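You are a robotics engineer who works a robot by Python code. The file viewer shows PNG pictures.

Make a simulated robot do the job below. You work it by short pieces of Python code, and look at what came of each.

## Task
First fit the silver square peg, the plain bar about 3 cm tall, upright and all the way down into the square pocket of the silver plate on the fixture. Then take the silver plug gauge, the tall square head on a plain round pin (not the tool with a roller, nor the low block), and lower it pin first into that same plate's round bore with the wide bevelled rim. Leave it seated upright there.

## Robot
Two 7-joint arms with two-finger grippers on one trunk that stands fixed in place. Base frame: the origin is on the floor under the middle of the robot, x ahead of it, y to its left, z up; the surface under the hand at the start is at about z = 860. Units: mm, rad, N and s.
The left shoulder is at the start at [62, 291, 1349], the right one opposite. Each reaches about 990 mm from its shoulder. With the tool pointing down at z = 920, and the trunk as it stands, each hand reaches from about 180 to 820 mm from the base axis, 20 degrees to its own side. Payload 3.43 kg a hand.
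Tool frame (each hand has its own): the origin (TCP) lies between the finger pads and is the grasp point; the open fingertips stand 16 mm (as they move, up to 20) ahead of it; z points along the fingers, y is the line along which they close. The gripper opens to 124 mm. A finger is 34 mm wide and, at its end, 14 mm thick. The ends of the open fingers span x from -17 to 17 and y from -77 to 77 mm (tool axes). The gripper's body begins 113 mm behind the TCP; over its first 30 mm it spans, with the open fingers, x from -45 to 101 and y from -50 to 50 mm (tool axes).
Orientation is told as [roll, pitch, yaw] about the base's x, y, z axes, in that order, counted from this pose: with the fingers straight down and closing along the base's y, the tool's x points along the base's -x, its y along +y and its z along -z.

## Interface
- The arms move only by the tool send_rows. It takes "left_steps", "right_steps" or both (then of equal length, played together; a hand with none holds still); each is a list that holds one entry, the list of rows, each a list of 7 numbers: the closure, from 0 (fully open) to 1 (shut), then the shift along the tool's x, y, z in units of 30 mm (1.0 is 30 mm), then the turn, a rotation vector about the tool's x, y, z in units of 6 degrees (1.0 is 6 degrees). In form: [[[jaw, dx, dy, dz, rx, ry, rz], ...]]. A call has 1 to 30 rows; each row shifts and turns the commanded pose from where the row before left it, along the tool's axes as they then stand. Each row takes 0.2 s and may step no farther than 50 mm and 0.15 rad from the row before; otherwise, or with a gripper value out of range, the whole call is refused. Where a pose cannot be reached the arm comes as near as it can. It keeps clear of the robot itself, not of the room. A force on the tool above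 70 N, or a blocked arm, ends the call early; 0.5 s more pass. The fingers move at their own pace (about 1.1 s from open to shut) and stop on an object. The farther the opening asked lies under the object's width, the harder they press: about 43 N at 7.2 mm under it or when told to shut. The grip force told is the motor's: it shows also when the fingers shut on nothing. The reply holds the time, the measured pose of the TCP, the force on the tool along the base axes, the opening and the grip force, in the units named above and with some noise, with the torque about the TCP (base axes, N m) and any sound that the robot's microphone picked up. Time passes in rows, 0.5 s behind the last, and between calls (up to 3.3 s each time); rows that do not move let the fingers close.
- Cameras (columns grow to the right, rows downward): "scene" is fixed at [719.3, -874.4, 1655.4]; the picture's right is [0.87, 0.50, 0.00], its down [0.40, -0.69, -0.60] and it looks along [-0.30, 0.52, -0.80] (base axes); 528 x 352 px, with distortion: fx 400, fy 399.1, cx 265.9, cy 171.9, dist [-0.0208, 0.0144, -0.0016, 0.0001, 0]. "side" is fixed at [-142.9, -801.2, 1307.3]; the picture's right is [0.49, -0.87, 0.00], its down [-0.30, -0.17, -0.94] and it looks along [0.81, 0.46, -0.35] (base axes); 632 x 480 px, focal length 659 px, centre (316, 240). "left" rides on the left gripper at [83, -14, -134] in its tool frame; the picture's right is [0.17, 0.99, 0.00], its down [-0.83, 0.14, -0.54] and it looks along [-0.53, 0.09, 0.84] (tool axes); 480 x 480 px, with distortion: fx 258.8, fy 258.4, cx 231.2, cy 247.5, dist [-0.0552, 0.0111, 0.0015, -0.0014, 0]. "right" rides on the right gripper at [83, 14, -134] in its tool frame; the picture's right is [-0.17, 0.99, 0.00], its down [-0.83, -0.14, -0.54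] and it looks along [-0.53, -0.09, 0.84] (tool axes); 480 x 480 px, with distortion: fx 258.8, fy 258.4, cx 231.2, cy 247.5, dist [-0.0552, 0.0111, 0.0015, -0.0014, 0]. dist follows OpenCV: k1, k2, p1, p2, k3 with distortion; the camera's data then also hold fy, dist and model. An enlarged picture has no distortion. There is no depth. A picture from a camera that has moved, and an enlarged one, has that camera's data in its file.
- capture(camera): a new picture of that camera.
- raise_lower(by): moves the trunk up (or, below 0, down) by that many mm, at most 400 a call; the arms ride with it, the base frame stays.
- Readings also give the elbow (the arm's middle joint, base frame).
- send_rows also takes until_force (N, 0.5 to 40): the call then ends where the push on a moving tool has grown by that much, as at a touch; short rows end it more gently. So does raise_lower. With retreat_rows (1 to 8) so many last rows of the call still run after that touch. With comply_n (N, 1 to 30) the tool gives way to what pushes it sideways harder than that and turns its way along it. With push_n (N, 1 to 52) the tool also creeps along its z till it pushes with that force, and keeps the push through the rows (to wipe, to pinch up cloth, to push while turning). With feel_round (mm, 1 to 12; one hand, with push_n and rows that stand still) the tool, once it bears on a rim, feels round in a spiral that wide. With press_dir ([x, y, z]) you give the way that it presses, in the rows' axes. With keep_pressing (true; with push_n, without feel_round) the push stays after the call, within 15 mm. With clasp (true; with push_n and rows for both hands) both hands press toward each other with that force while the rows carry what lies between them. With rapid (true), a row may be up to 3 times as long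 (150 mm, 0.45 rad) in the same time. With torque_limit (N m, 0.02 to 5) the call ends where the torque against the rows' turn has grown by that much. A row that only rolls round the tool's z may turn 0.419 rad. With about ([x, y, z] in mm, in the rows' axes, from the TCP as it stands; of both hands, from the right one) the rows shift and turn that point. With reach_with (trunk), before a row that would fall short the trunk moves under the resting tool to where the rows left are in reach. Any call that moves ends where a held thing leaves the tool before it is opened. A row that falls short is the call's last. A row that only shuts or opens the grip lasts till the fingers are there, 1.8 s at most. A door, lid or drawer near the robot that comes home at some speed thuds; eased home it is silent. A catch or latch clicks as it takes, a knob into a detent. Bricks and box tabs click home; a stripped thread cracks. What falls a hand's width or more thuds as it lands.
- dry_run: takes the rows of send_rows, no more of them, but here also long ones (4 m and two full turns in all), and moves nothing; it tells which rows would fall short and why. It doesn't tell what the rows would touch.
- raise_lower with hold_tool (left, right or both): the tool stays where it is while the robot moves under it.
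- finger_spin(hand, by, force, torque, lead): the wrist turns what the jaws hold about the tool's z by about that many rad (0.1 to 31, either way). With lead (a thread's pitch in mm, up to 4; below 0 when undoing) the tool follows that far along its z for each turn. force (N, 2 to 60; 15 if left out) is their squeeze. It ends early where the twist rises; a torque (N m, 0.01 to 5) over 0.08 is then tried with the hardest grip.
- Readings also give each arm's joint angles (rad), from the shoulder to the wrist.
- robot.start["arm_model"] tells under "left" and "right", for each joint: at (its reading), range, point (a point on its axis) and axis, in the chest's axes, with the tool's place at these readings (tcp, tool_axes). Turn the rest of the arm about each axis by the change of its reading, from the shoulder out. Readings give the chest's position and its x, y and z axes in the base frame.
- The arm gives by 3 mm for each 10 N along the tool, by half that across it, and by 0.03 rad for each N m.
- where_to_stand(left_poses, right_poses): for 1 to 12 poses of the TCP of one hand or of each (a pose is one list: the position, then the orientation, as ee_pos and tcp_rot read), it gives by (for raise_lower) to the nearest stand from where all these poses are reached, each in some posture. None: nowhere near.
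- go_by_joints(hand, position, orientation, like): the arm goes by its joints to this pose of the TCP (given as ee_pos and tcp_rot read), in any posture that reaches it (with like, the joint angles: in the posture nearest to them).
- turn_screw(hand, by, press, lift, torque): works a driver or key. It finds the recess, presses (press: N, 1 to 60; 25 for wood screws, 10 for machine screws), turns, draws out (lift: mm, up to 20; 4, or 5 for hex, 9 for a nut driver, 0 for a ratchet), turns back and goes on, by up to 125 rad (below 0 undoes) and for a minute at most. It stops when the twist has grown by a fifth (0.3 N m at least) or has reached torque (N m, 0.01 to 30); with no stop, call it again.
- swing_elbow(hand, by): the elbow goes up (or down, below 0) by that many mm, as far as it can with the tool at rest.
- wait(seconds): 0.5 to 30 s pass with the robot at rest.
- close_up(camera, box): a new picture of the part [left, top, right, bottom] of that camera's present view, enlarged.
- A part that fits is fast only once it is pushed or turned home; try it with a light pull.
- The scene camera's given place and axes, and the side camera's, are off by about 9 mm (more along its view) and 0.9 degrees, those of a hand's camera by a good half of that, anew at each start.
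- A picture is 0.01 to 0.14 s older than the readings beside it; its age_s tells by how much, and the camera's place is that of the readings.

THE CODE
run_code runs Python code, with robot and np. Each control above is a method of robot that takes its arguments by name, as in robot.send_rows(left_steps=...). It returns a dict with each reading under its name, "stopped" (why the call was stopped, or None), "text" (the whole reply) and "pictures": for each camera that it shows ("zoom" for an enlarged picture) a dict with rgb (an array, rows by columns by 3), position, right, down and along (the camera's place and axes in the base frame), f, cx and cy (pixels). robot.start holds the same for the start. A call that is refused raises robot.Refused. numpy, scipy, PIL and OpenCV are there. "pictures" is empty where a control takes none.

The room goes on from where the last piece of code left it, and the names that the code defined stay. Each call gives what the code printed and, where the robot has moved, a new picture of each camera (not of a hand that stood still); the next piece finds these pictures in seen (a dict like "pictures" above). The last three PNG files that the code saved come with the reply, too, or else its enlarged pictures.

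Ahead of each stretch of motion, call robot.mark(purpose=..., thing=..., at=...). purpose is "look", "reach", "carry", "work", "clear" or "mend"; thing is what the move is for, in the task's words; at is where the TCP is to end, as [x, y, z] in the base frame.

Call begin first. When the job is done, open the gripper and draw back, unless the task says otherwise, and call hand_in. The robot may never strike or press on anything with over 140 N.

Request:
begin()

```text
The code runs in /workdir/runs/start0.
t: 0.0
left_ee_pos: [511.4, -7.8, 1085.2]
left_tcp_rot: [0.001, 0.001, 0.0]
left_wrist_force: [-0.1, -1.2, -0.1]
left_moment: [0.02, 0.01, -0.01]
left_grip_width: 123.8
left_grasp_force: 0.1
left_joint angles: [2.489, -0.079, -2.122, 1.614, -0.955, 0.496, -3.011]
left_elbow: [403.4, 234.7, 1523.2]
right_ee_pos: [440.0, -511.2, 1177.5]
right_tcp_rot: [0.001, 0.0, 0.001]
right_wrist_force: [-0.2, -0.3, 0.4]
right_moment: [-0.01, 0.05, -0.02]
right_grip_width: 124.0
right_grasp_force: 0.1
right_joint angles: [0.063, 2.231, 0.281, 1.981, -1.183, 0.51, 2.29]
right_elbow: [169.1, -592.2, 1568.4]
trunk travel left (down, up): [-500.0, 91.0]
chest position: [43.8, 0.5, 1356.2]
chest axes: [[0.9226, -0.0002, -0.3857], [0.0002, 1.0, 0.0], [0.3857, -0.0001, 0.9226]]
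at 0 s; pictures: scene, right, left, side
```

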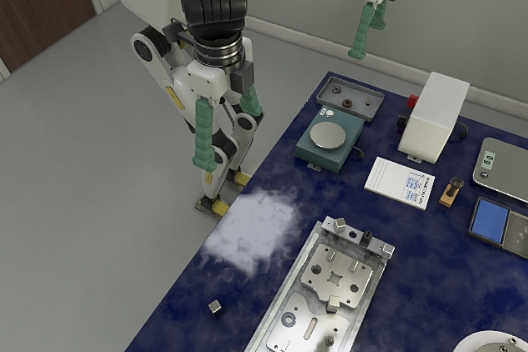

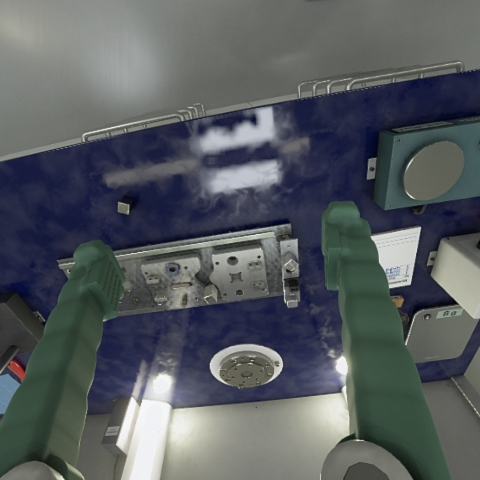

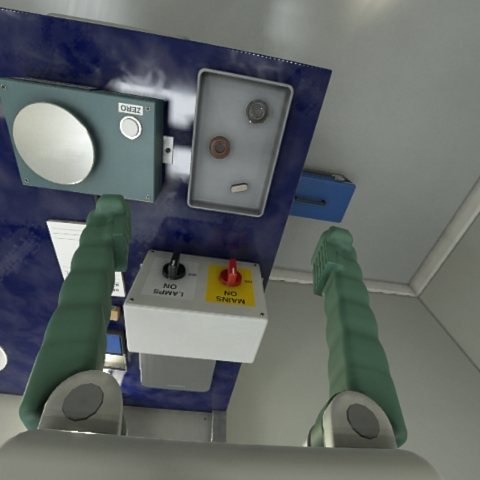

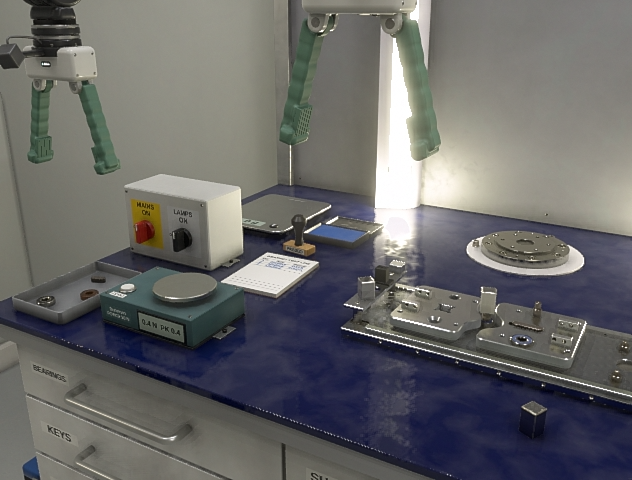

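```python
import numpy as np
from PIL import Image
print(robot.start.keys())
for k,p in robot.start['pictures'].items():
    print(k, {a:b for a,b in p.items() if a!='rgb'})
a=robot.close_up(camera='side', box=[330,240,632,450])
b=robot.close_up(camera='scene', box=[190,200,420,352])
c=robot.close_up(camera='right', box=[90,180,320,340])
print(a['text'])
```

```text
dict_keys(['stopped', 'text', 't', 'left_ee_pos', 'left_tcp_rot', 'left_wrist_force', 'left_moment', 'left_grip_width', 'left_grasp_force', 'left_joint angles', 'left_elbow', 'right_ee_pos', 'right_tcp_rot', 'right_wrist_force', 'right_moment', 'right_grip_width', 'right_grasp_force', 'right_joint angles', 'right_elbow', 'trunk travel left (down, up)', 'chest position', 'chest axes', 'pictures', 'arm_model'])
scene {'position': array([ 719.3, -874.4, 1655.4]), 'right': array([0.8678, 0.4969, 0.    ]), 'down': array([ 0.3969, -0.6932, -0.6016]), 'along': array([-0.299 ,  0.5221, -0.7988]), 'f': 400.0, 'cx': 265.9, 'cy': 171.9, 'fy': 399.1, 'dist': array([-0.0208,  0.0144, -0.0016,  0.0001,  0.    ]), 'model': 'radial', 'age_s': 0.122}
right {'position': array([ 357.3, -497.6, 1312.4]), 'right': array([1.661e-01, 9.861e-01, 7.000e-04]), 'down': array([ 0.8303, -0.1402,  0.5394]), 'along': array([ 0.5321, -0.0891, -0.842 ]), 'f': 258.8, 'cx': 231.2, 'cy': 247.5, 'fy': 258.4, 'dist': array([-0.0552,  0.0111,  0.0015, -0.0014,  0.    ]), 'model': 'radial', 'age_s': 0.096}
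left {'position': array([ 430.1,  -21.3, 1218.8]), 'right': array([-0.165 ,  0.9863, -0.001 ]), 'down': array([0.8313, 0.1396, 0.5381]), 'along': array([ 0.5308,  0.0879, -0.8429]), 'f': 258.8, 'cx': 231.2, 'cy': 247.5, 'fy': 258.4, 'dist': array([-0.0552,  0.0111,  0.0015, -0.0014,  0.    ]), 'model': 'radial', 'age_s': 0.115}
side {'position': array([-142.9, -801.2, 1307.3]), 'right': array([ 0.4947, -0.8691,  0.    ]), 'down': array([-0.305 , -0.1736, -0.9364]), 'along': array([ 0.8138,  0.4632, -0.351 ]), 'f': 659.4, 'cx': 316.0, 'cy': 240.0, 'age_s': 0.089}
2.09 times; it has an f, cx and cy of its own
at 0 s; pictures: 002_zoom.png, 003_zoom.png, 004_zoom.png
```

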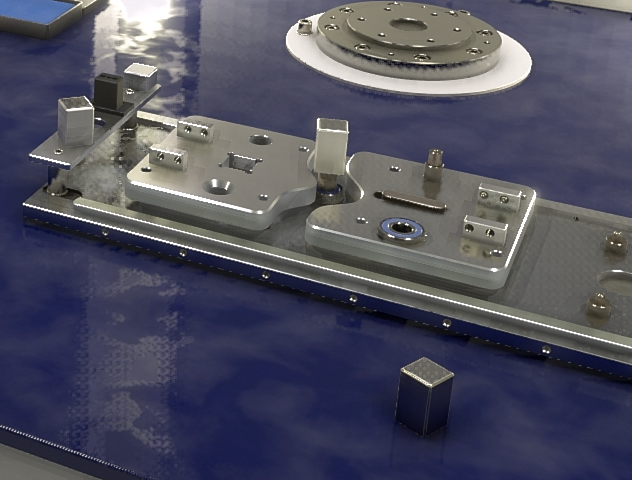

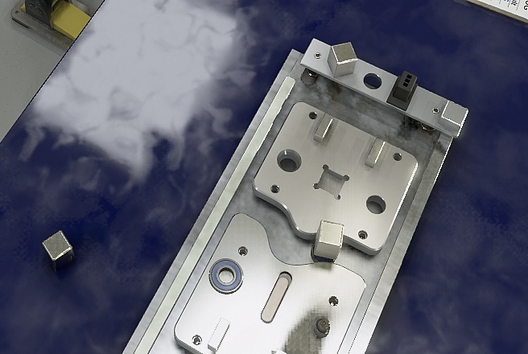

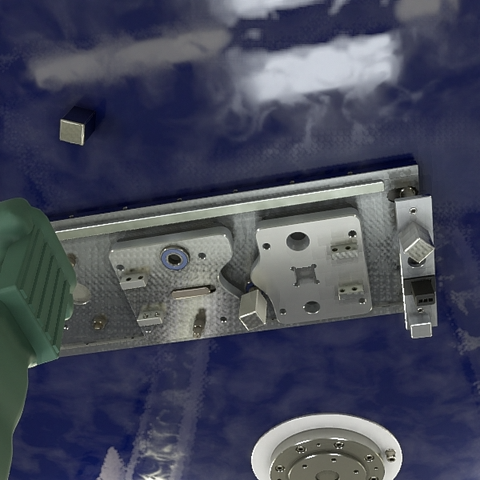

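```python
def save(p,name,scale=1):
    im=Image.fromarray(p['rgb'])
    if scale!=1: im=im.resize((int(im.width*scale),int(im.height*scale)),Image.LANCZOS)
    im.save(name)
Z={}
Z['s1']=robot.close_up(camera='side', box=[335,255,440,335])['pictures']['zoom']
Z['s2']=robot.close_up(camera='side', box=[435,270,540,350])['pictures']['zoom']
Z['c1']=robot.close_up(camera='scene', box=[290,210,410,320])['pictures']['zoom']
save(Z['s1'],'a.png',1.5);save(Z['s2'],'b.png',1.5);save(Z['c1'],'c.png',2)
for k in Z: print(k, Z[k]['rgb'].shape, Z[k]['f'],Z[k]['cx'],Z[k]['cy'])
```

```text
s1 (480, 632, 3) 3956.4 -113.0 -90.0
s2 (480, 632, 3) 3956.4 -713.0 -180.0
c1 (354, 528, 3) 1273.8 -5.2 -121.9
at 0 s; pictures: a.png, b.png, c.png
```

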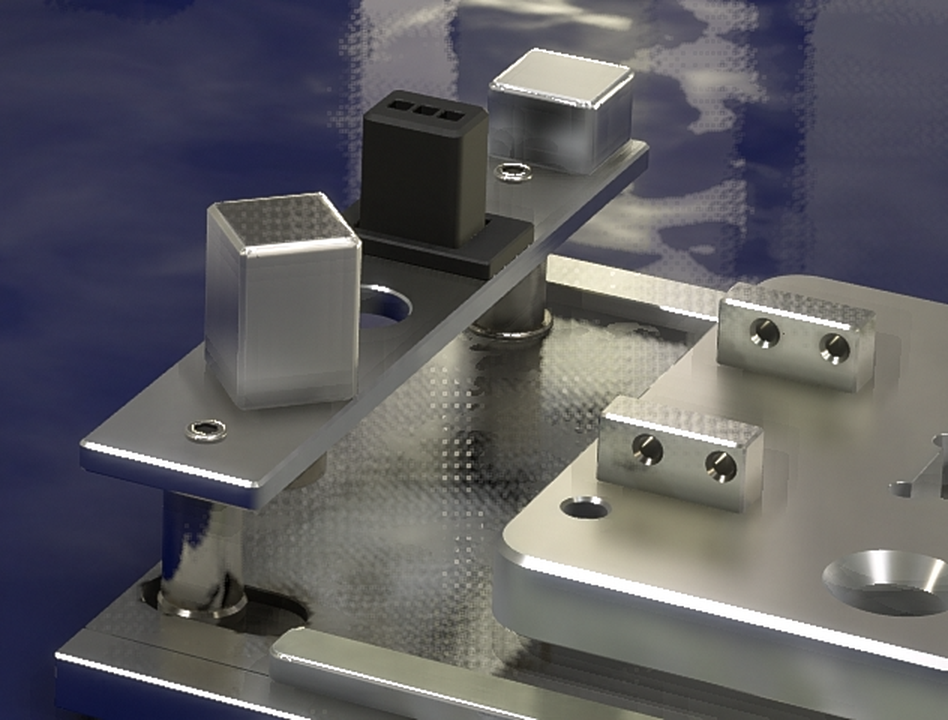

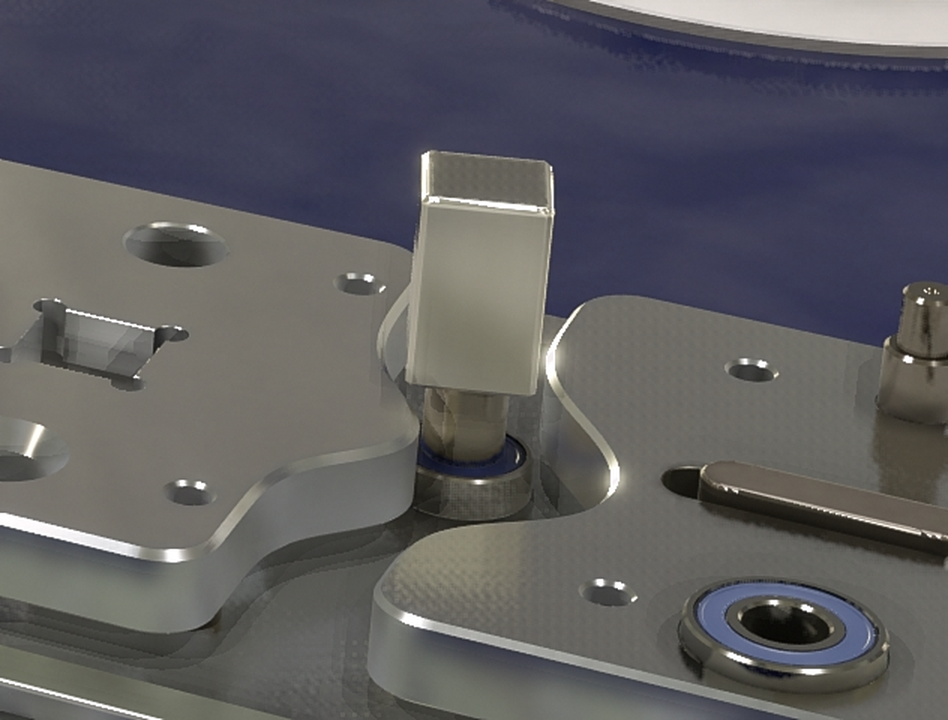

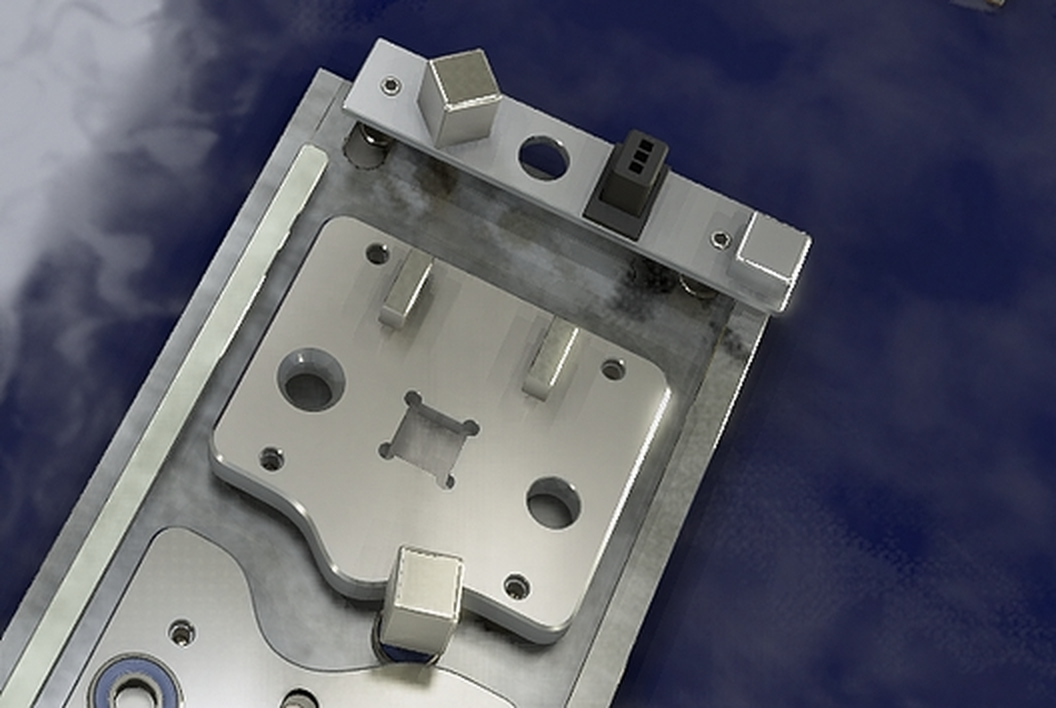

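```python
Z['ps']=robot.close_up(camera='side', box=[480,378,585,458])['pictures']['zoom']
Z['pc']=robot.close_up(camera='scene', box=[171,277,259,336])['pictures']['zoom']
Z['pr']=robot.close_up(camera='right', box=[86,165,166,245])['pictures']['zoom']
save(Z['ps'],'a.png',2);save(Z['pc'],'b.png',2);save(Z['pr'],'c.png',2)
for k in ['ps','pc','pr']: print(k, {a:b for a,b in Z[k].items() if a!='rgb'},Z[k]['rgb'].shape)
```

```text
ps {'position': array([-142.9, -801.2, 1307.3]), 'right': array([ 0.4947, -0.8691,  0.    ]), 'down': array([-0.305 , -0.1736, -0.9364]), 'along': array([ 0.8138,  0.4632, -0.351 ]), 'f': 3956.4, 'cx': -983.0, 'cy': -828.0, 'age_s': 0.089} (480, 632, 3)
pc {'position': array([ 719.3, -874.4, 1655.4]), 'right': array([0.8678, 0.4969, 0.    ]), 'down': array([ 0.3969, -0.6932, -0.6016]), 'along': array([-0.299 ,  0.5221, -0.7988]), 'f': 2365.6, 'cx': 566.5, 'cy': -624.6, 'age_s': 0.122} (354, 528, 3)
pr {'position': array([ 357.3, -497.6, 1312.4]), 'right': array([1.661e-01, 9.861e-01, 7.000e-04]), 'down': array([ 0.8303, -0.1402,  0.5394]), 'along': array([ 0.5321, -0.0891, -0.842 ]), 'f': 1498.9, 'cx': 858.5, 'cy': 492.2, 'age_s': 0.096} (480, 480, 3)
at 0 s; pictures: a.png, b.png, c.png
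```

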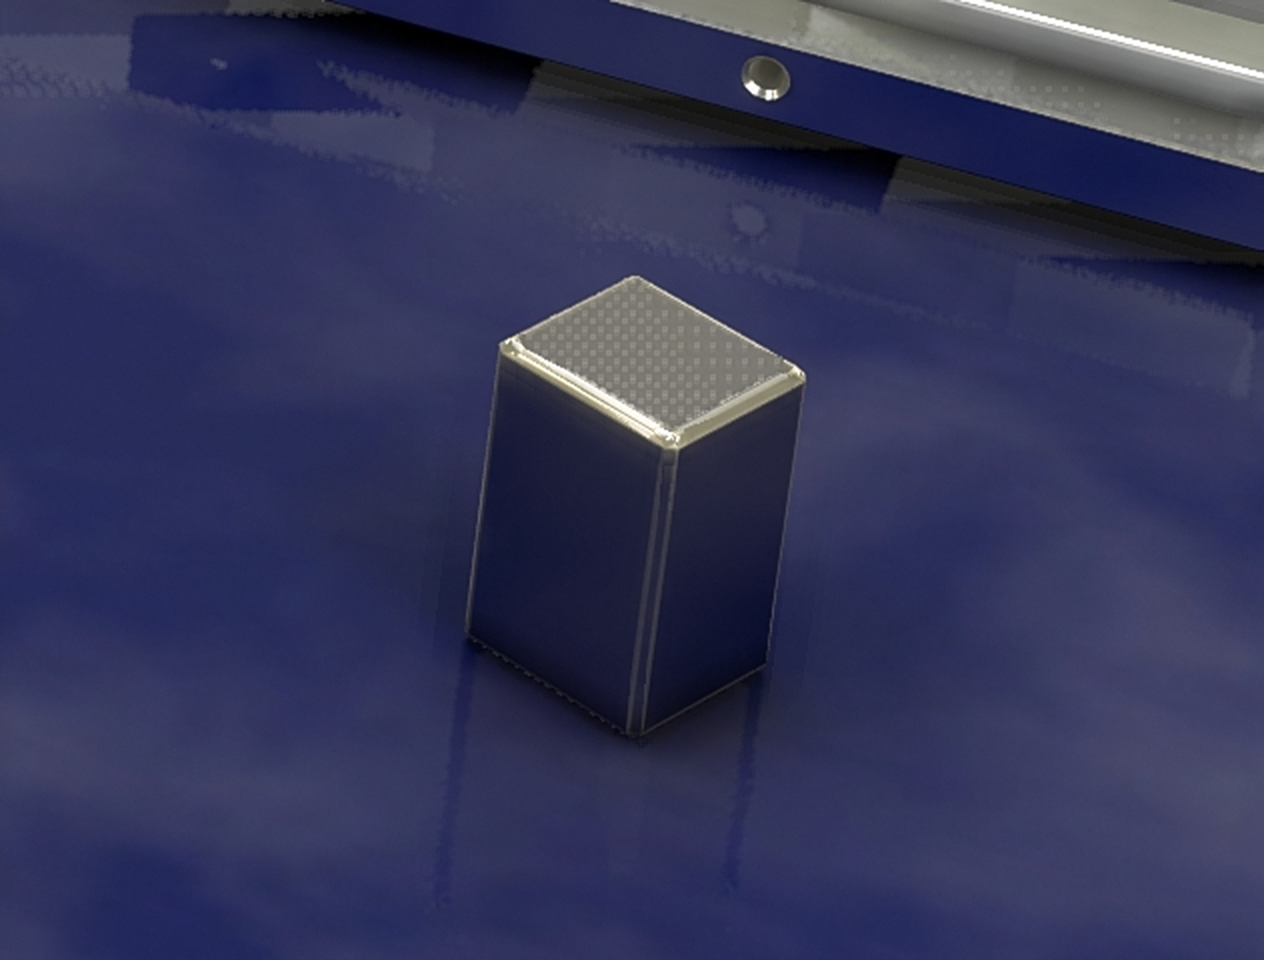

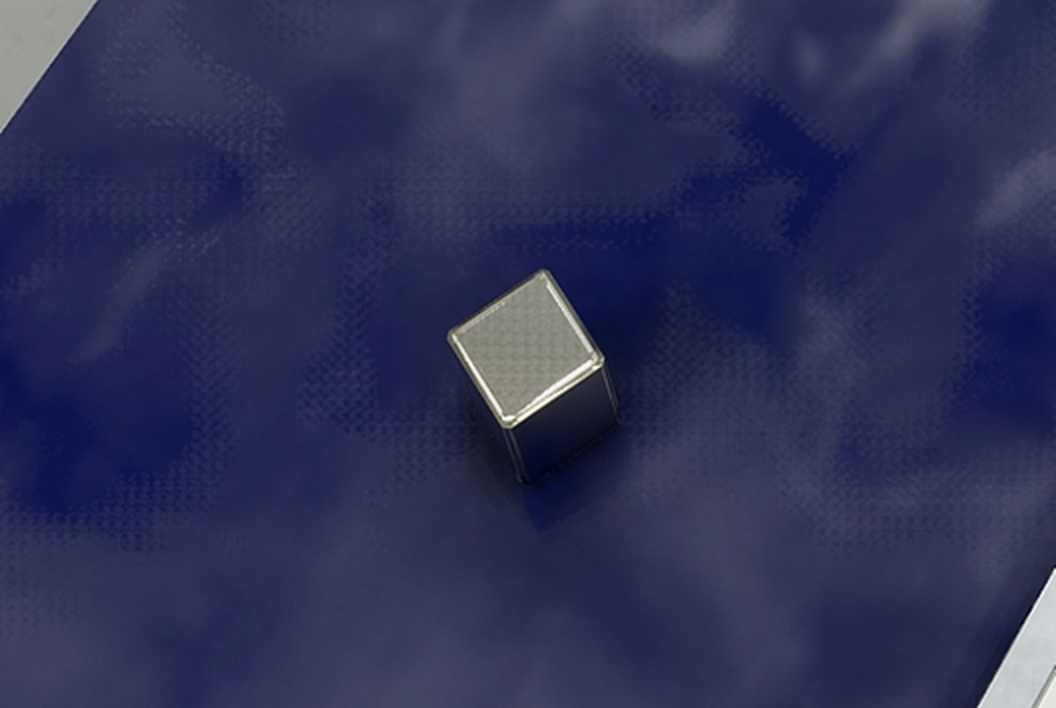

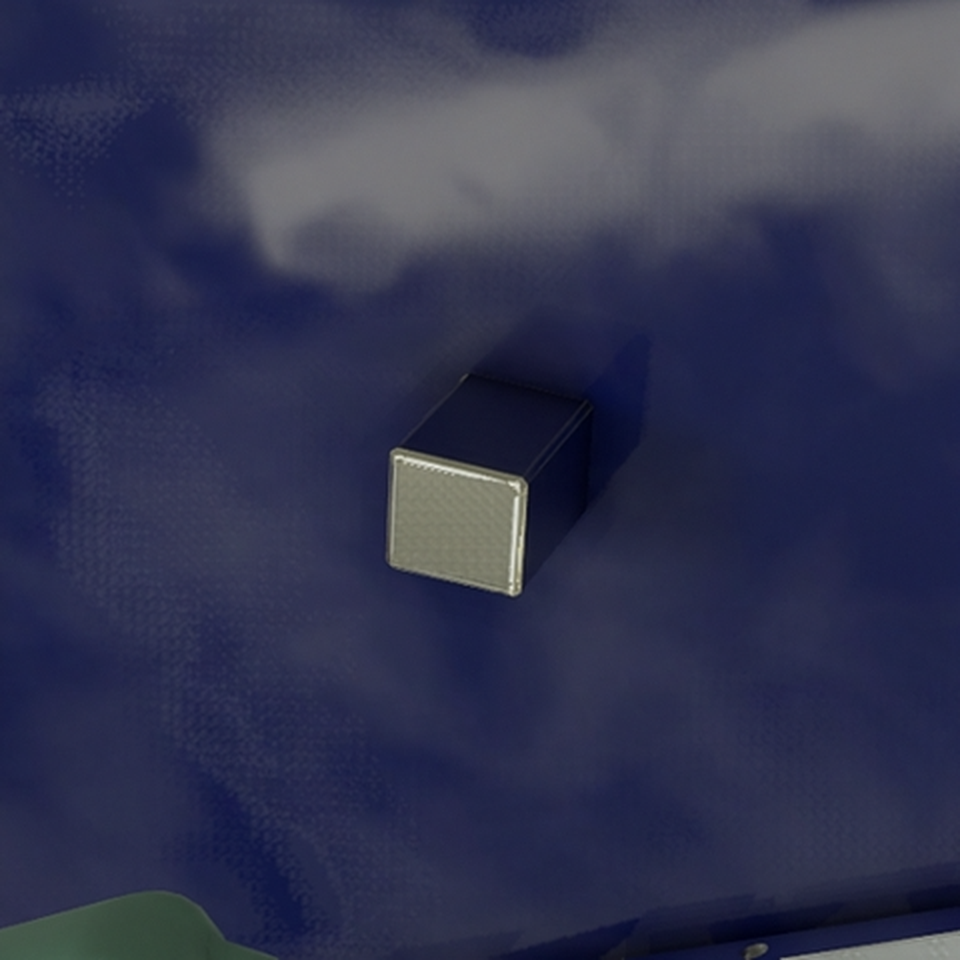

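```python
from scipy.spatial.transform import Rotation as Rot
from scipy.optimize import least_squares
np.set_printoptions(precision=2,suppress=True)
def ray(p,u,v):
    d=p['right']*(u-p['cx'])/p['f']+p['down']*(v-p['cy'])/p.get('fy',p['f'])+p['along']
    return np.array(p['position']),d/np.linalg.norm(d)
def onz(p,u,v,z):
    o,d=ray(p,u,v); return o+d*(z-o[2])/d[2]
def tri(rs):
    A=np.zeros((3,3));b=np.zeros(3)
    for o,d in rs:
        M=np.eye(3)-np.outer(d,d);A+=M;b+=M@o
    x=np.linalg.solve(A,b)
    return x,[float(np.linalg.norm(np.cross(x-o,d)).round(1)) for o,d in rs]
def proj(p,X):
    d=np.array(X)-p['position']
    return np.stack([p['cx']+p['f']*(d@p['right'])/(d@p['along']),p['cy']+p.get('fy',p['f'])*(d@p['down'])/(d@p['along'])],-1)
P={'ps':[(499,347),(636,275),(807,378),(670,449)],'pc':[(446,336),(544,267),(607,362),(508,430)],'pr':[(391,447),(528,479),(522,598),(386,567)]}
print(tri([ray(Z[k],*(np.mean(P[k],0)/2)) for k in P]))
for k in P:
    c=np.array([onz(Z[k],u/2,v/2,890) for u,v in P[k]])
    e=np.roll(c,-1,0)-c
    print(k,c.mean(0),np.linalg.norm(e,axis=1),np.degrees(np.arctan2(e[:,1],e[:,0]))%90)
Z['r1']=robot.close_up(camera='right', box=[200,235,280,315])['pictures']['zoom']
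Z['r2']=robot.close_up(camera='right', box=[245,230,325,310])['pictures']['zoom']
Z['c2']=robot.close_up(camera='scene', box=[295,245,383,304])['pictures']['zoom']
save(Z['r1'],'a.png',2);save(Z['r2'],'b.png',2);save(Z['c2'],'c.png',2)
```

```text
(array([ 506.62, -708.61,  889.15]), [6.6, 5.8, 8.7])
ps [ 493.76 -708.28  890.  ] [19.27 18.93 18.75 18.56] [64.98 62.84 63.88 64.41]
pc [ 508.25 -703.04  890.  ] [18.76 19.14 18.58 18.75] [66.66 66.02 65.44 66.56]
pr [ 510.07 -717.67  890.  ] [20.12 20.37 20.44 20.38] [65.6  65.82 65.61 64.92]
at 0 s; pictures: a.png, b.png, c.png
```

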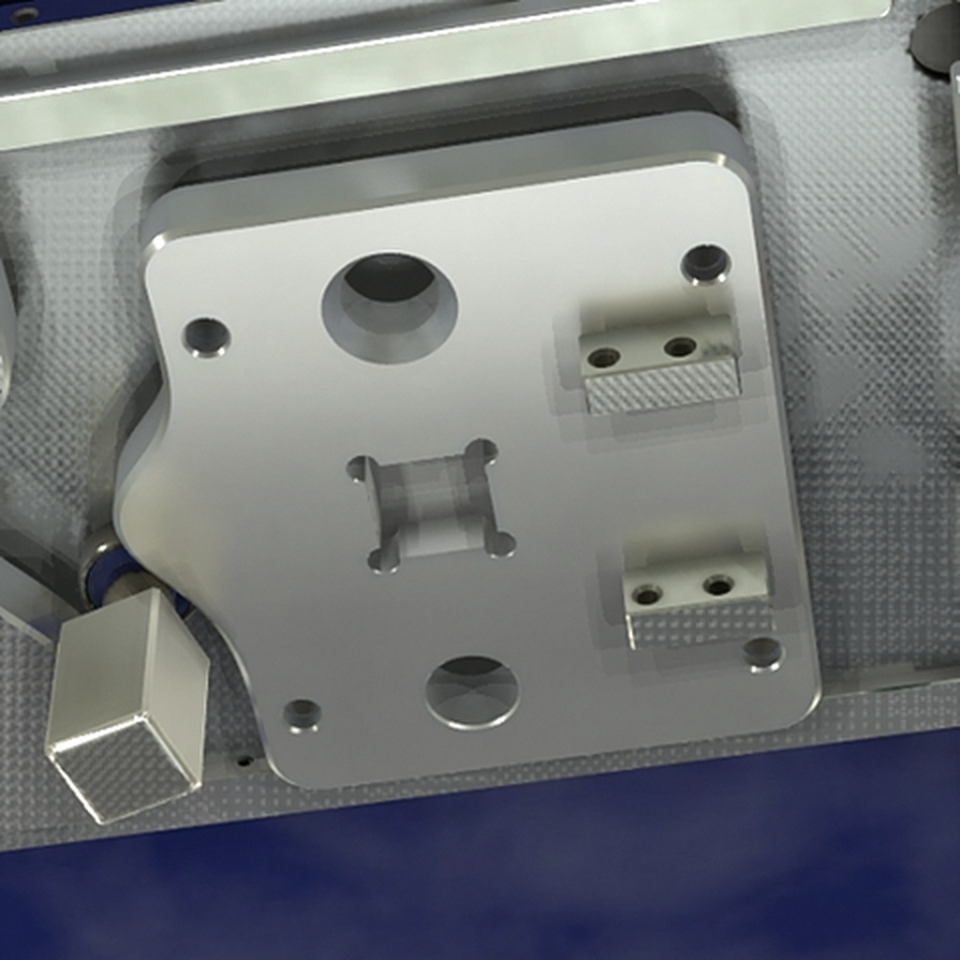

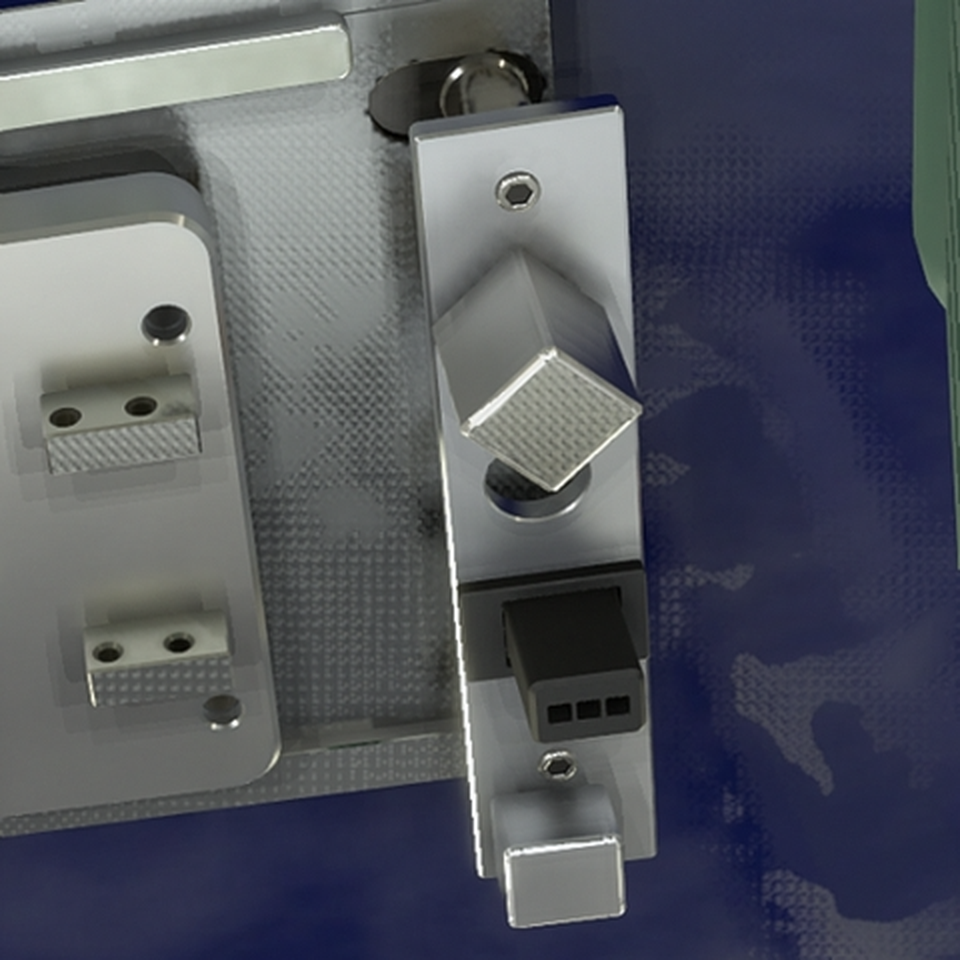

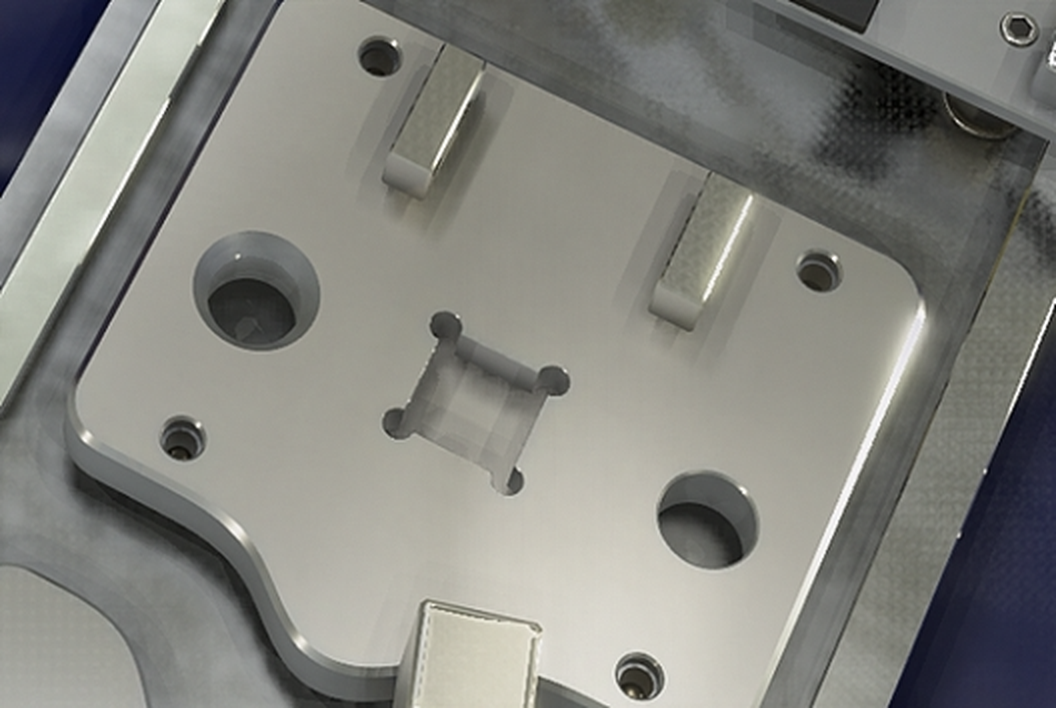

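```python
Z['s3']=robot.close_up(camera='side', box=[385,275,490,355])['pictures']['zoom']
Z['c3']=robot.close_up(camera='scene', box=[315,208,403,267])['pictures']['zoom']
Z['r3']=robot.close_up(camera='right', box=[135,240,215,320])['pictures']['zoom']
save(Z['s3'],'a.png',2);save(Z['c3'],'b.png',2);save(Z['r3'],'c.png',2)
print(robot.start['arm_model']['right'])
```

```text
{'at': [0.06248, 2.23053, 0.28047, 1.9813, -1.18281, 0.50964, 2.29022], 'range': [[-1.15192, 2.96706], [-0.40143, 2.56563], [-2.56563, 2.56563], [0.03491, 2.51327], [-1.46608, 1.46608], [-2.00713, 2.00713], [-3.00197, 3.00197]], 'point': [[20.0, -216.1, 0.0], [20.0, -291.0, 0.0], [15.6, -382.2, 70.6], [35.6, -589.6, 244.3], [289.1, -481.2, 269.0], [340.0, -510.7, 214.3], [361.2, -510.7, 163.5]], 'axis': [[0.0, -1.0, 0.0], [-0.998, 0.0, -0.0625], [-0.0383, -0.7901, 0.6117], [-0.3237, 0.589, 0.7405], [0.3422, -0.6568, 0.672], [0.6941, 0.6587, 0.2904], [0.386, 0.0, -0.9225]], 'slides': [False, False, False, False, False, False, False], 'tcp': [434.5, -510.6, -11.7], 'tool_axes': [[-0.9225, 0.0003, -0.386], [0.0002, 1.0, 0.0001], [0.386, 0.0, -0.9225]]}
at 0 s; pictures: a.png, b.png, c.png
```

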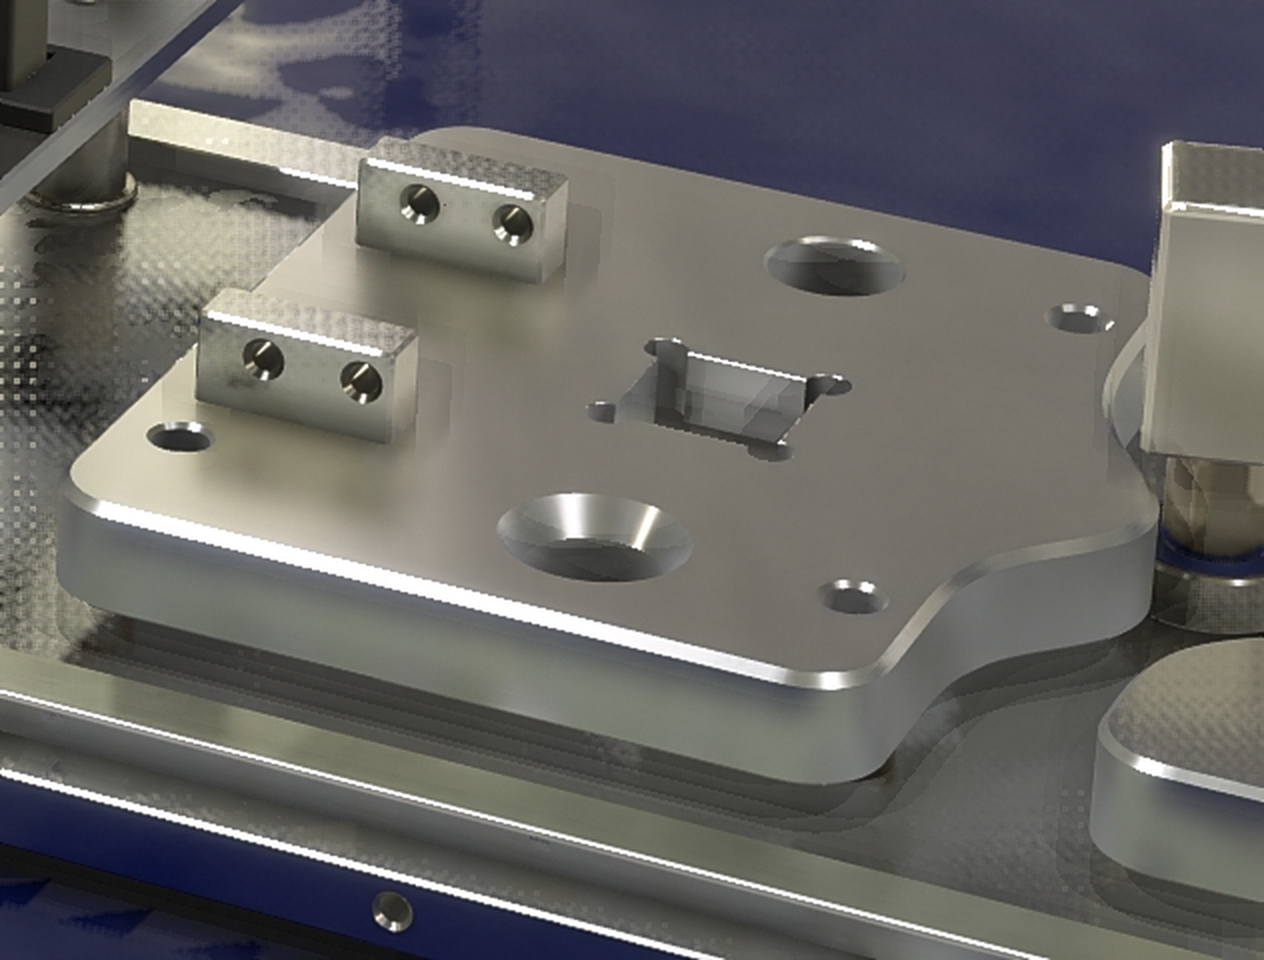

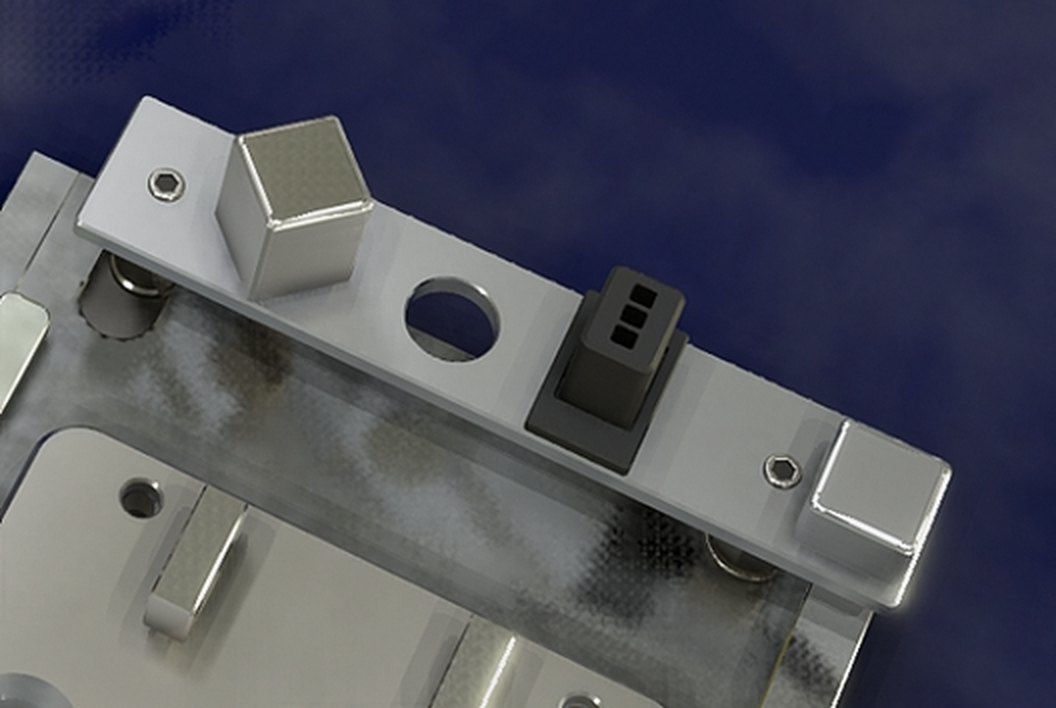

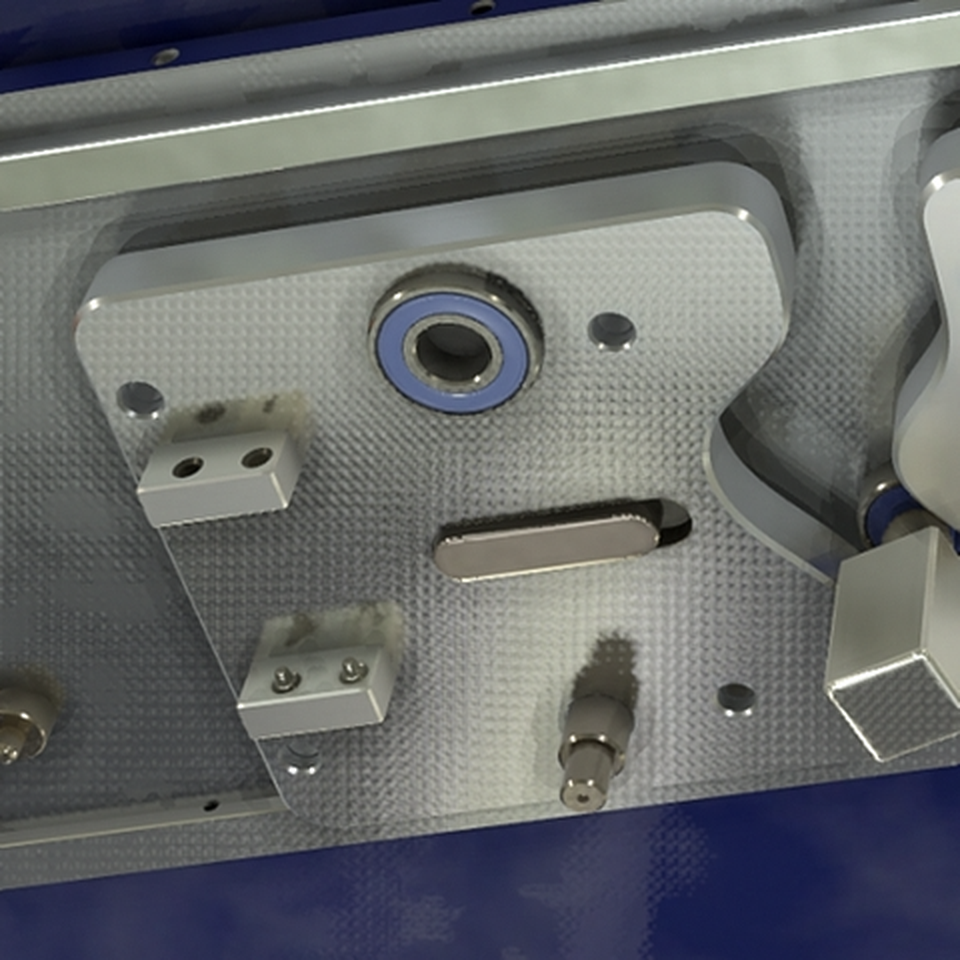

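```python
OBS=[]
def add(k,cam,s,**pts):
    for n,(u,v) in pts.items(): OBS.append((k,cam,n,(u+.5)/s-.5,(v+.5)/s-.5))
add('ps','side',2,p0=(499,347),p1=(636,275),p2=(807,378),p3=(670,449))
# side: left=+y near, top=far, right=-y, bottom=near
add('pc','scene',2,p3=(446,336),p0=(544,267),p1=(607,362),p2=(508,430))
add('pr','right',2,p3=(391,447),p0=(528,479),p1=(522,598),p2=(386,567))
add('r1','right',2,A=(706,264),B=(206,337),C=(763,653),D=(302,715),bore=(390,306),bore2=(473,692),k0=(361,468),k1=(482,451),k2=(501,544),k3=(383,561))
add('c2','scene',2,A=(380,56),B=(183,438),C=(820,270),D=(639,676),bore=(256,290),bore2=(708,519),k0=(398,423),k1=(446,325),k2=(554,381),k3=(508,481))
add('s3','side',2,A=(181,436),B=(853,596),D=(1079,318),bore=(595,536),bore2=(835,265),k0=(770,451),k1=(607,410),k2=(666,347),k3=(829,384))
add('r2','right',2,S1=(518,190),S2=(558,766),g0=(549,348),g1=(643,410),g2=(555,492),g3=(460,430))
add('c3','scene',2,S1=(166,184),S2=(782,470),g0=(236,135),g1=(337,115),g2=(375,205),g3=(272,227),H=(452,319))
add('s1','side',1.5,S1=(206,430),S2=(513,172),g0=(243,254),g1=(206,207),g2=(322,192),g3=(363,241))
add('r3','right',2,E=(612,331),F=(736,697),r0=(828,688),r1=(925,652))
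add('s2','side',1.5,E=(608,592),F=(751,370),r0=(554,212),r1=(420,203))
PLANE=['A','B','C','D','bore','bore2','k0','k1','k2','k3']
def campose(p,e):
    R=np.stack([p['right'],p['down'],p['along']],1)
    U,_,Vt=np.linalg.svd(R);R=U@Vt
    return np.array(p['position'])+R@e[:3], R@Rot.from_rotvec(e[3:]).as_matrix()
def corr(p,cam):
    o,R=campose(p,CE[cam]);q=dict(p);q.update(position=o,right=R[:,0],down=R[:,1],along=R[:,2]);return q
CE={c:np.zeros(6) for c in ['scene','side','right']}
def bundle(extra=None,verbose=True):
    global CE,X
    cnt={}
    for k,c,n,u,v in OBS: cnt.setdefault(n,[]).append(ray(corr(Z[k],c),u,v))
    names=[n for n in cnt if len(cnt[n])>1]
    x0=np.concatenate([CE[c] for c in CE]+[tri(cnt[n])[0] for n in names])
    sig={'scene':[5,5,8,.009,.009,.009],'side':[5,5,8,.009,.009,.009],'right':[3,3,4,.005,.005,.005]}
    def f(x,ret=False):
        E={c:x[6*i:6*i+6] for i,c in enumerate(CE)}
        Xs={n:x[18+3*i:21+3*i] for i,n in enumerate(names)}
        cp={}
        r=[]
        for k,c,n,u,v in OBS:
            if n not in Xs: continue
            if k not in cp: cp[k]=campose(Z[k],E[c])
            o,R=cp[k];d=R.T@(Xs[n]-o);p=Z[k]
            r+=[p['cx']+p['f']*d[0]/d[2]-u,p['cy']+p['f']*d[1]/d[2]-v]
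        if ret: return E,Xs,np.array(r)
        r=list(np.array(r)/1.0)
        for c in E: r+=list(E[c]/sig[c])
        zs=np.array([Xs[n][2] for n in PLANE]);r+=list((zs-zs.mean())/.15)
        zs=np.array([Xs[n][2] for n in ['p0','p1','p2','p3']]);r+=list((zs-zs.mean())/.15)
        if extra: r+=list(extra(E,Xs))
        return np.array(r)
    s=least_squares(f,x0,loss='soft_l1',x_scale='jac')
    CE,X,r=f(s.x,True)
    if verbose:
        print('rms',np.sqrt((r**2).mean()),'max',abs(r).max())
        for c in CE: print(c,CE[c][:3],np.degrees(CE[c][3:]))
        for n in X: print(n,X[n])
    return s
def sq(ns):
    c=np.array([X[n] for n in ns]);e=np.roll(c,-1,0)-c
    a=np.degrees(np.arctan2(e[:,1],e[:,0]))
    print(ns[0],c.mean(0),np.linalg.norm(e,axis=1),(a+45)%90-45);return c.mean(0)
bundle()
sq(['p0','p1','p2','p3']);sq(['k0','k1','k2','k3']);sq(['g0','g1','g2','g3'])
for a,b in [('A','C'),('B','D'),('bore','bore2'),('S1','S2')]:
    e=X[b]-X[a];print(a,b,np.linalg.norm(e),np.degrees(np.arctan2(e[1],e[0])))
```

```text
rms 0.5163922361821317 max 2.4900854697589807
scene [ -2.87  -4.28 -18.44] [ 0.25 -0.19  0.17]
side [11.82 -5.25  1.06] [ 0.46 -0.64 -0.09]
right [ 1.35 -2.63  6.79] [ 0.29 -0.14  0.2 ]
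p0 [ 497.5  -695.15  899.58]
p1 [ 515.19 -703.09  899.57]
p2 [ 506.94 -720.17  899.52]
p3 [ 489.54 -712.2   899.59]
A [ 640.78 -491.65  902.07]
B [ 641.26 -572.53  902.06]
C [ 723.43 -491.12  902.08]
D [ 723.79 -572.15  902.11]
bore [ 640.54 -542.43  902.08]
bore2 [ 723.57 -541.86  902.11]
k0 [ 671.59 -552.24  902.06]
k1 [ 671.65 -532.19  902.12]
k2 [ 691.63 -532.13  902.08]
k3 [ 691.86 -552.24  902.06]
S1 [ 619.37 -436.42  910.82]
S2 [ 737.26 -435.84  911.12]
g0 [ 629.76 -437.13  937.18]
g1 [ 643.59 -423.86  936.99]
g2 [ 656.6  -437.75  937.59]
g3 [ 642.74 -451.23  937.42]
E [ 641.55 -634.81  901.95]
F [ 723.64 -634.35  902.16]
r0 [ 695.83 -608.47  934.08]
r1 [ 689.11 -590.24  934.31]
p0 [ 502.29 -707.65  899.56] [19.39 18.96 19.14 18.82] [-24.16 -25.78 -24.57 -25.04]
k0 [ 681.69 -542.2   902.08] [20.05 19.98 20.11 20.27] [-0.16  0.19  0.65  0.02]
g0 [ 643.17 -437.5   937.29] [19.17 19.04 19.34 19.17] [43.81 43.13 44.19 42.63]
A C 82.6506179952644 0.3672059200973092
B D 82.53771312435713 0.26265734320476924
bore bore2 83.03152554220918 0.39582941920693027
S1 S2 117.89240904568203 0.2777573798685665
at 0 s; pictures: none, as the robot has not moved
```

```python
add('ps','side',2,b0=(467,636),b3=(637,740),b2=(768,666))
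add('pr','right',2,b3=(469,375),b0=(595,402))
add('pc','scene',2,b2=(523,485),b1=(622,425))
bundle(verbose=False)
for n in ['b0','b2','b3','p0','p2','p3']: print(n,X[n])
R0=np.diag([-1.,1,-1])
def Rof(rpy): return Rot.from_euler('xyz',rpy).as_matrix()@R0
LAST=robot.start
def pose(r=None):
    r=r or LAST
    return np.array(r['right_ee_pos']),Rof(r['right_tcp_rot'])
def jaw(w): return float(np.clip(1-w/124,0,1))
def rows_from(p,R,poses,jaws):
    rows=[]
    for (q,S),j in zip(poses,jaws):
        d=R.T@(q-p);w=Rot.from_matrix(R.T@S).as_rotvec()
        rows.append([float(j),*map(float,d/30),*map(float,w/np.radians(6))]);p,R=q,S
    return rows
def curve(p,R,ctrl,S,n,rot_end=1.0,rot_start=0.0):
    from math import comb
    C=[np.array(p,float)]+[np.array(c,float) for c in ctrl];m=len(C)-1
    tt=np.linspace(0,1,400)
    B=sum(comb(m,i)*((1-tt)**(m-i)*tt**i)[:,None]*C[i] for i in range(m+1))
    L=np.r_[0,np.cumsum(np.linalg.norm(np.diff(B,axis=0),axis=1))]+tt*1e-9
    w=Rot.from_matrix(R.T@S).as_rotvec();out=[]
    for i in range(1,n+1):
        t=i/n;s=0.35*t+0.65*(3*t*t-2*t**3)
        q=np.array([np.interp(s*L[-1],L,B[:,k]) for k in range(3)])
        a=np.clip((s-rot_start)/(rot_end-rot_start),0,1)
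        out.append((q,R@Rot.from_rotvec(w*a).as_matrix()))
    return out
def show(r):
    print({k:r[k] for k in ['stopped','t','right_ee_pos','right_tcp_rot','right_wrist_force','right_moment','right_grip_width','right_grasp_force','right_joint angles']})
y0=np.radians(-24.8)
print(robot.where_to_stand(right_poses=[[502,-708,895,0,0,y0],[682,-542,915,0,0,0],[643,-437,935,0,0,-.8],[643,-437,935,0,0,.76],[640,-542,925,0,0,0]])['text'])
p,R=pose()
tgt=np.array([502,-708,965.])
path=curve(p,R,[[502,-708,1070],tgt],Rof([0,0,y0]),12,0.9)
rows=rows_from(p,R,path,np.linspace(0.1,jaw(50),12))
print(np.array(rows))
print(robot.dry_run(right_steps=[rows])['text'])
```

```text
b0 [ 497.97 -695.47  868.49]
b2 [ 506.13 -720.28  869.25]
b3 [ 490.31 -712.48  868.61]
p0 [ 497.46 -695.24  899.54]
p2 [ 506.91 -720.25  899.48]
p3 [ 489.49 -712.29  899.54]
by: -200.0
[[ 0.1  -0.11 -0.37  0.2   0.   -0.    0.19]
 [ 0.15 -0.19 -0.55  0.32  0.   -0.    0.3 ]
 [ 0.19 -0.26 -0.69  0.43  0.   -0.    0.38]
 [ 0.24 -0.32 -0.78  0.52  0.   -0.    0.44]
 [ 0.28 -0.38 -0.81  0.62  0.   -0.    0.48]
 [ 0.33 -0.42 -0.78  0.7   0.   -0.    0.5 ]
 [ 0.37 -0.43 -0.71  0.77  0.   -0.    0.5 ]
 [ 0.42 -0.4  -0.58  0.82  0.   -0.    0.48]
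 [ 0.46 -0.32 -0.42  0.84  0.   -0.    0.44]
 [ 0.51 -0.21 -0.25  0.79  0.   -0.    0.38]
 [ 0.55 -0.09 -0.1   0.65  0.   -0.    0.03]
 [ 0.6  -0.02 -0.02  0.43  0.    0.    0.  ]]
every row is in reach
at 0 s; pictures: scene, side
```

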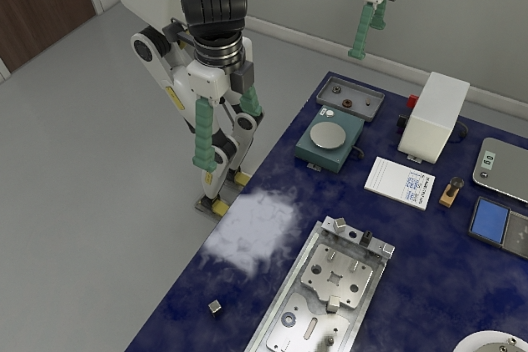

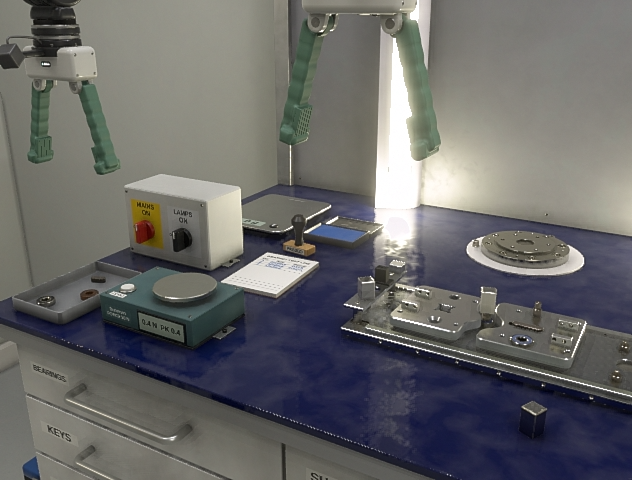

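```python
for ps in [[502,-708,895,0,0,y0],[682,-542,915,0,0,0],[682,-542,915,0,0,np.pi/2],[682,-542,915,0,0,-np.pi/2],[643,-437,935,0,0,-.81],[643,-437,935,0,0,.76],[640,-542,925,0,0,0],[640,-542,925,0,0,-.81],[640,-542,925,0,0,.76],[682,-542,960,0,0,0]]:
    print(np.array(ps),robot.where_to_stand(right_poses=[ps])['text'])
p,R=pose()
W=[([502,-708,965],y0),([502,-708,895],y0),([502,-708,965],y0),([682,-542,965],0),([682,-542,915],0),([682,-542,985],0),([643,-437,985],-.81),([643,-437,935],-.81),([643,-437,985],-.81),([640,-542,975],-.81),([640,-542,925],-.81)]
rows=rows_from(p,R,[(np.array(a,float),Rof([0,0,b])) for a,b in W],[.6]*len(W))
print(robot.dry_run(right_steps=[rows])['text'])
```

```text
[ 502.   -708.    895.      0.      0.     -0.43] by: -100.0
[ 682 -542  915    0    0    0] by: -300.0
[ 682.   -542.    915.      0.      0.      1.57] by: -300.0
[ 682.   -542.    915.      0.      0.     -1.57] by: -300.0
[ 643.   -437.    935.      0.      0.     -0.81] by: -100.0
[ 643.   -437.    935.      0.      0.      0.76] by: -100.0
[ 640 -542  925    0    0    0] by: -200.0
[ 640.   -542.    925.      0.      0.     -0.81] by: -200.0
[ 640.   -542.    925.      0.      0.      0.76] by: -200.0
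[ 682 -542  960    0    0    0] by: -200.0
right hand would fall short: row 4, 5, 6 (row 4: joint 2 at its end (1 is at the shoulder); short by 14.0 mm and 0.017 rad; another posture of the arm reaches the last pose; with reach_with the robot looks for a place from which the rows are in reach)
at 0 s; pictures: scene, side
```

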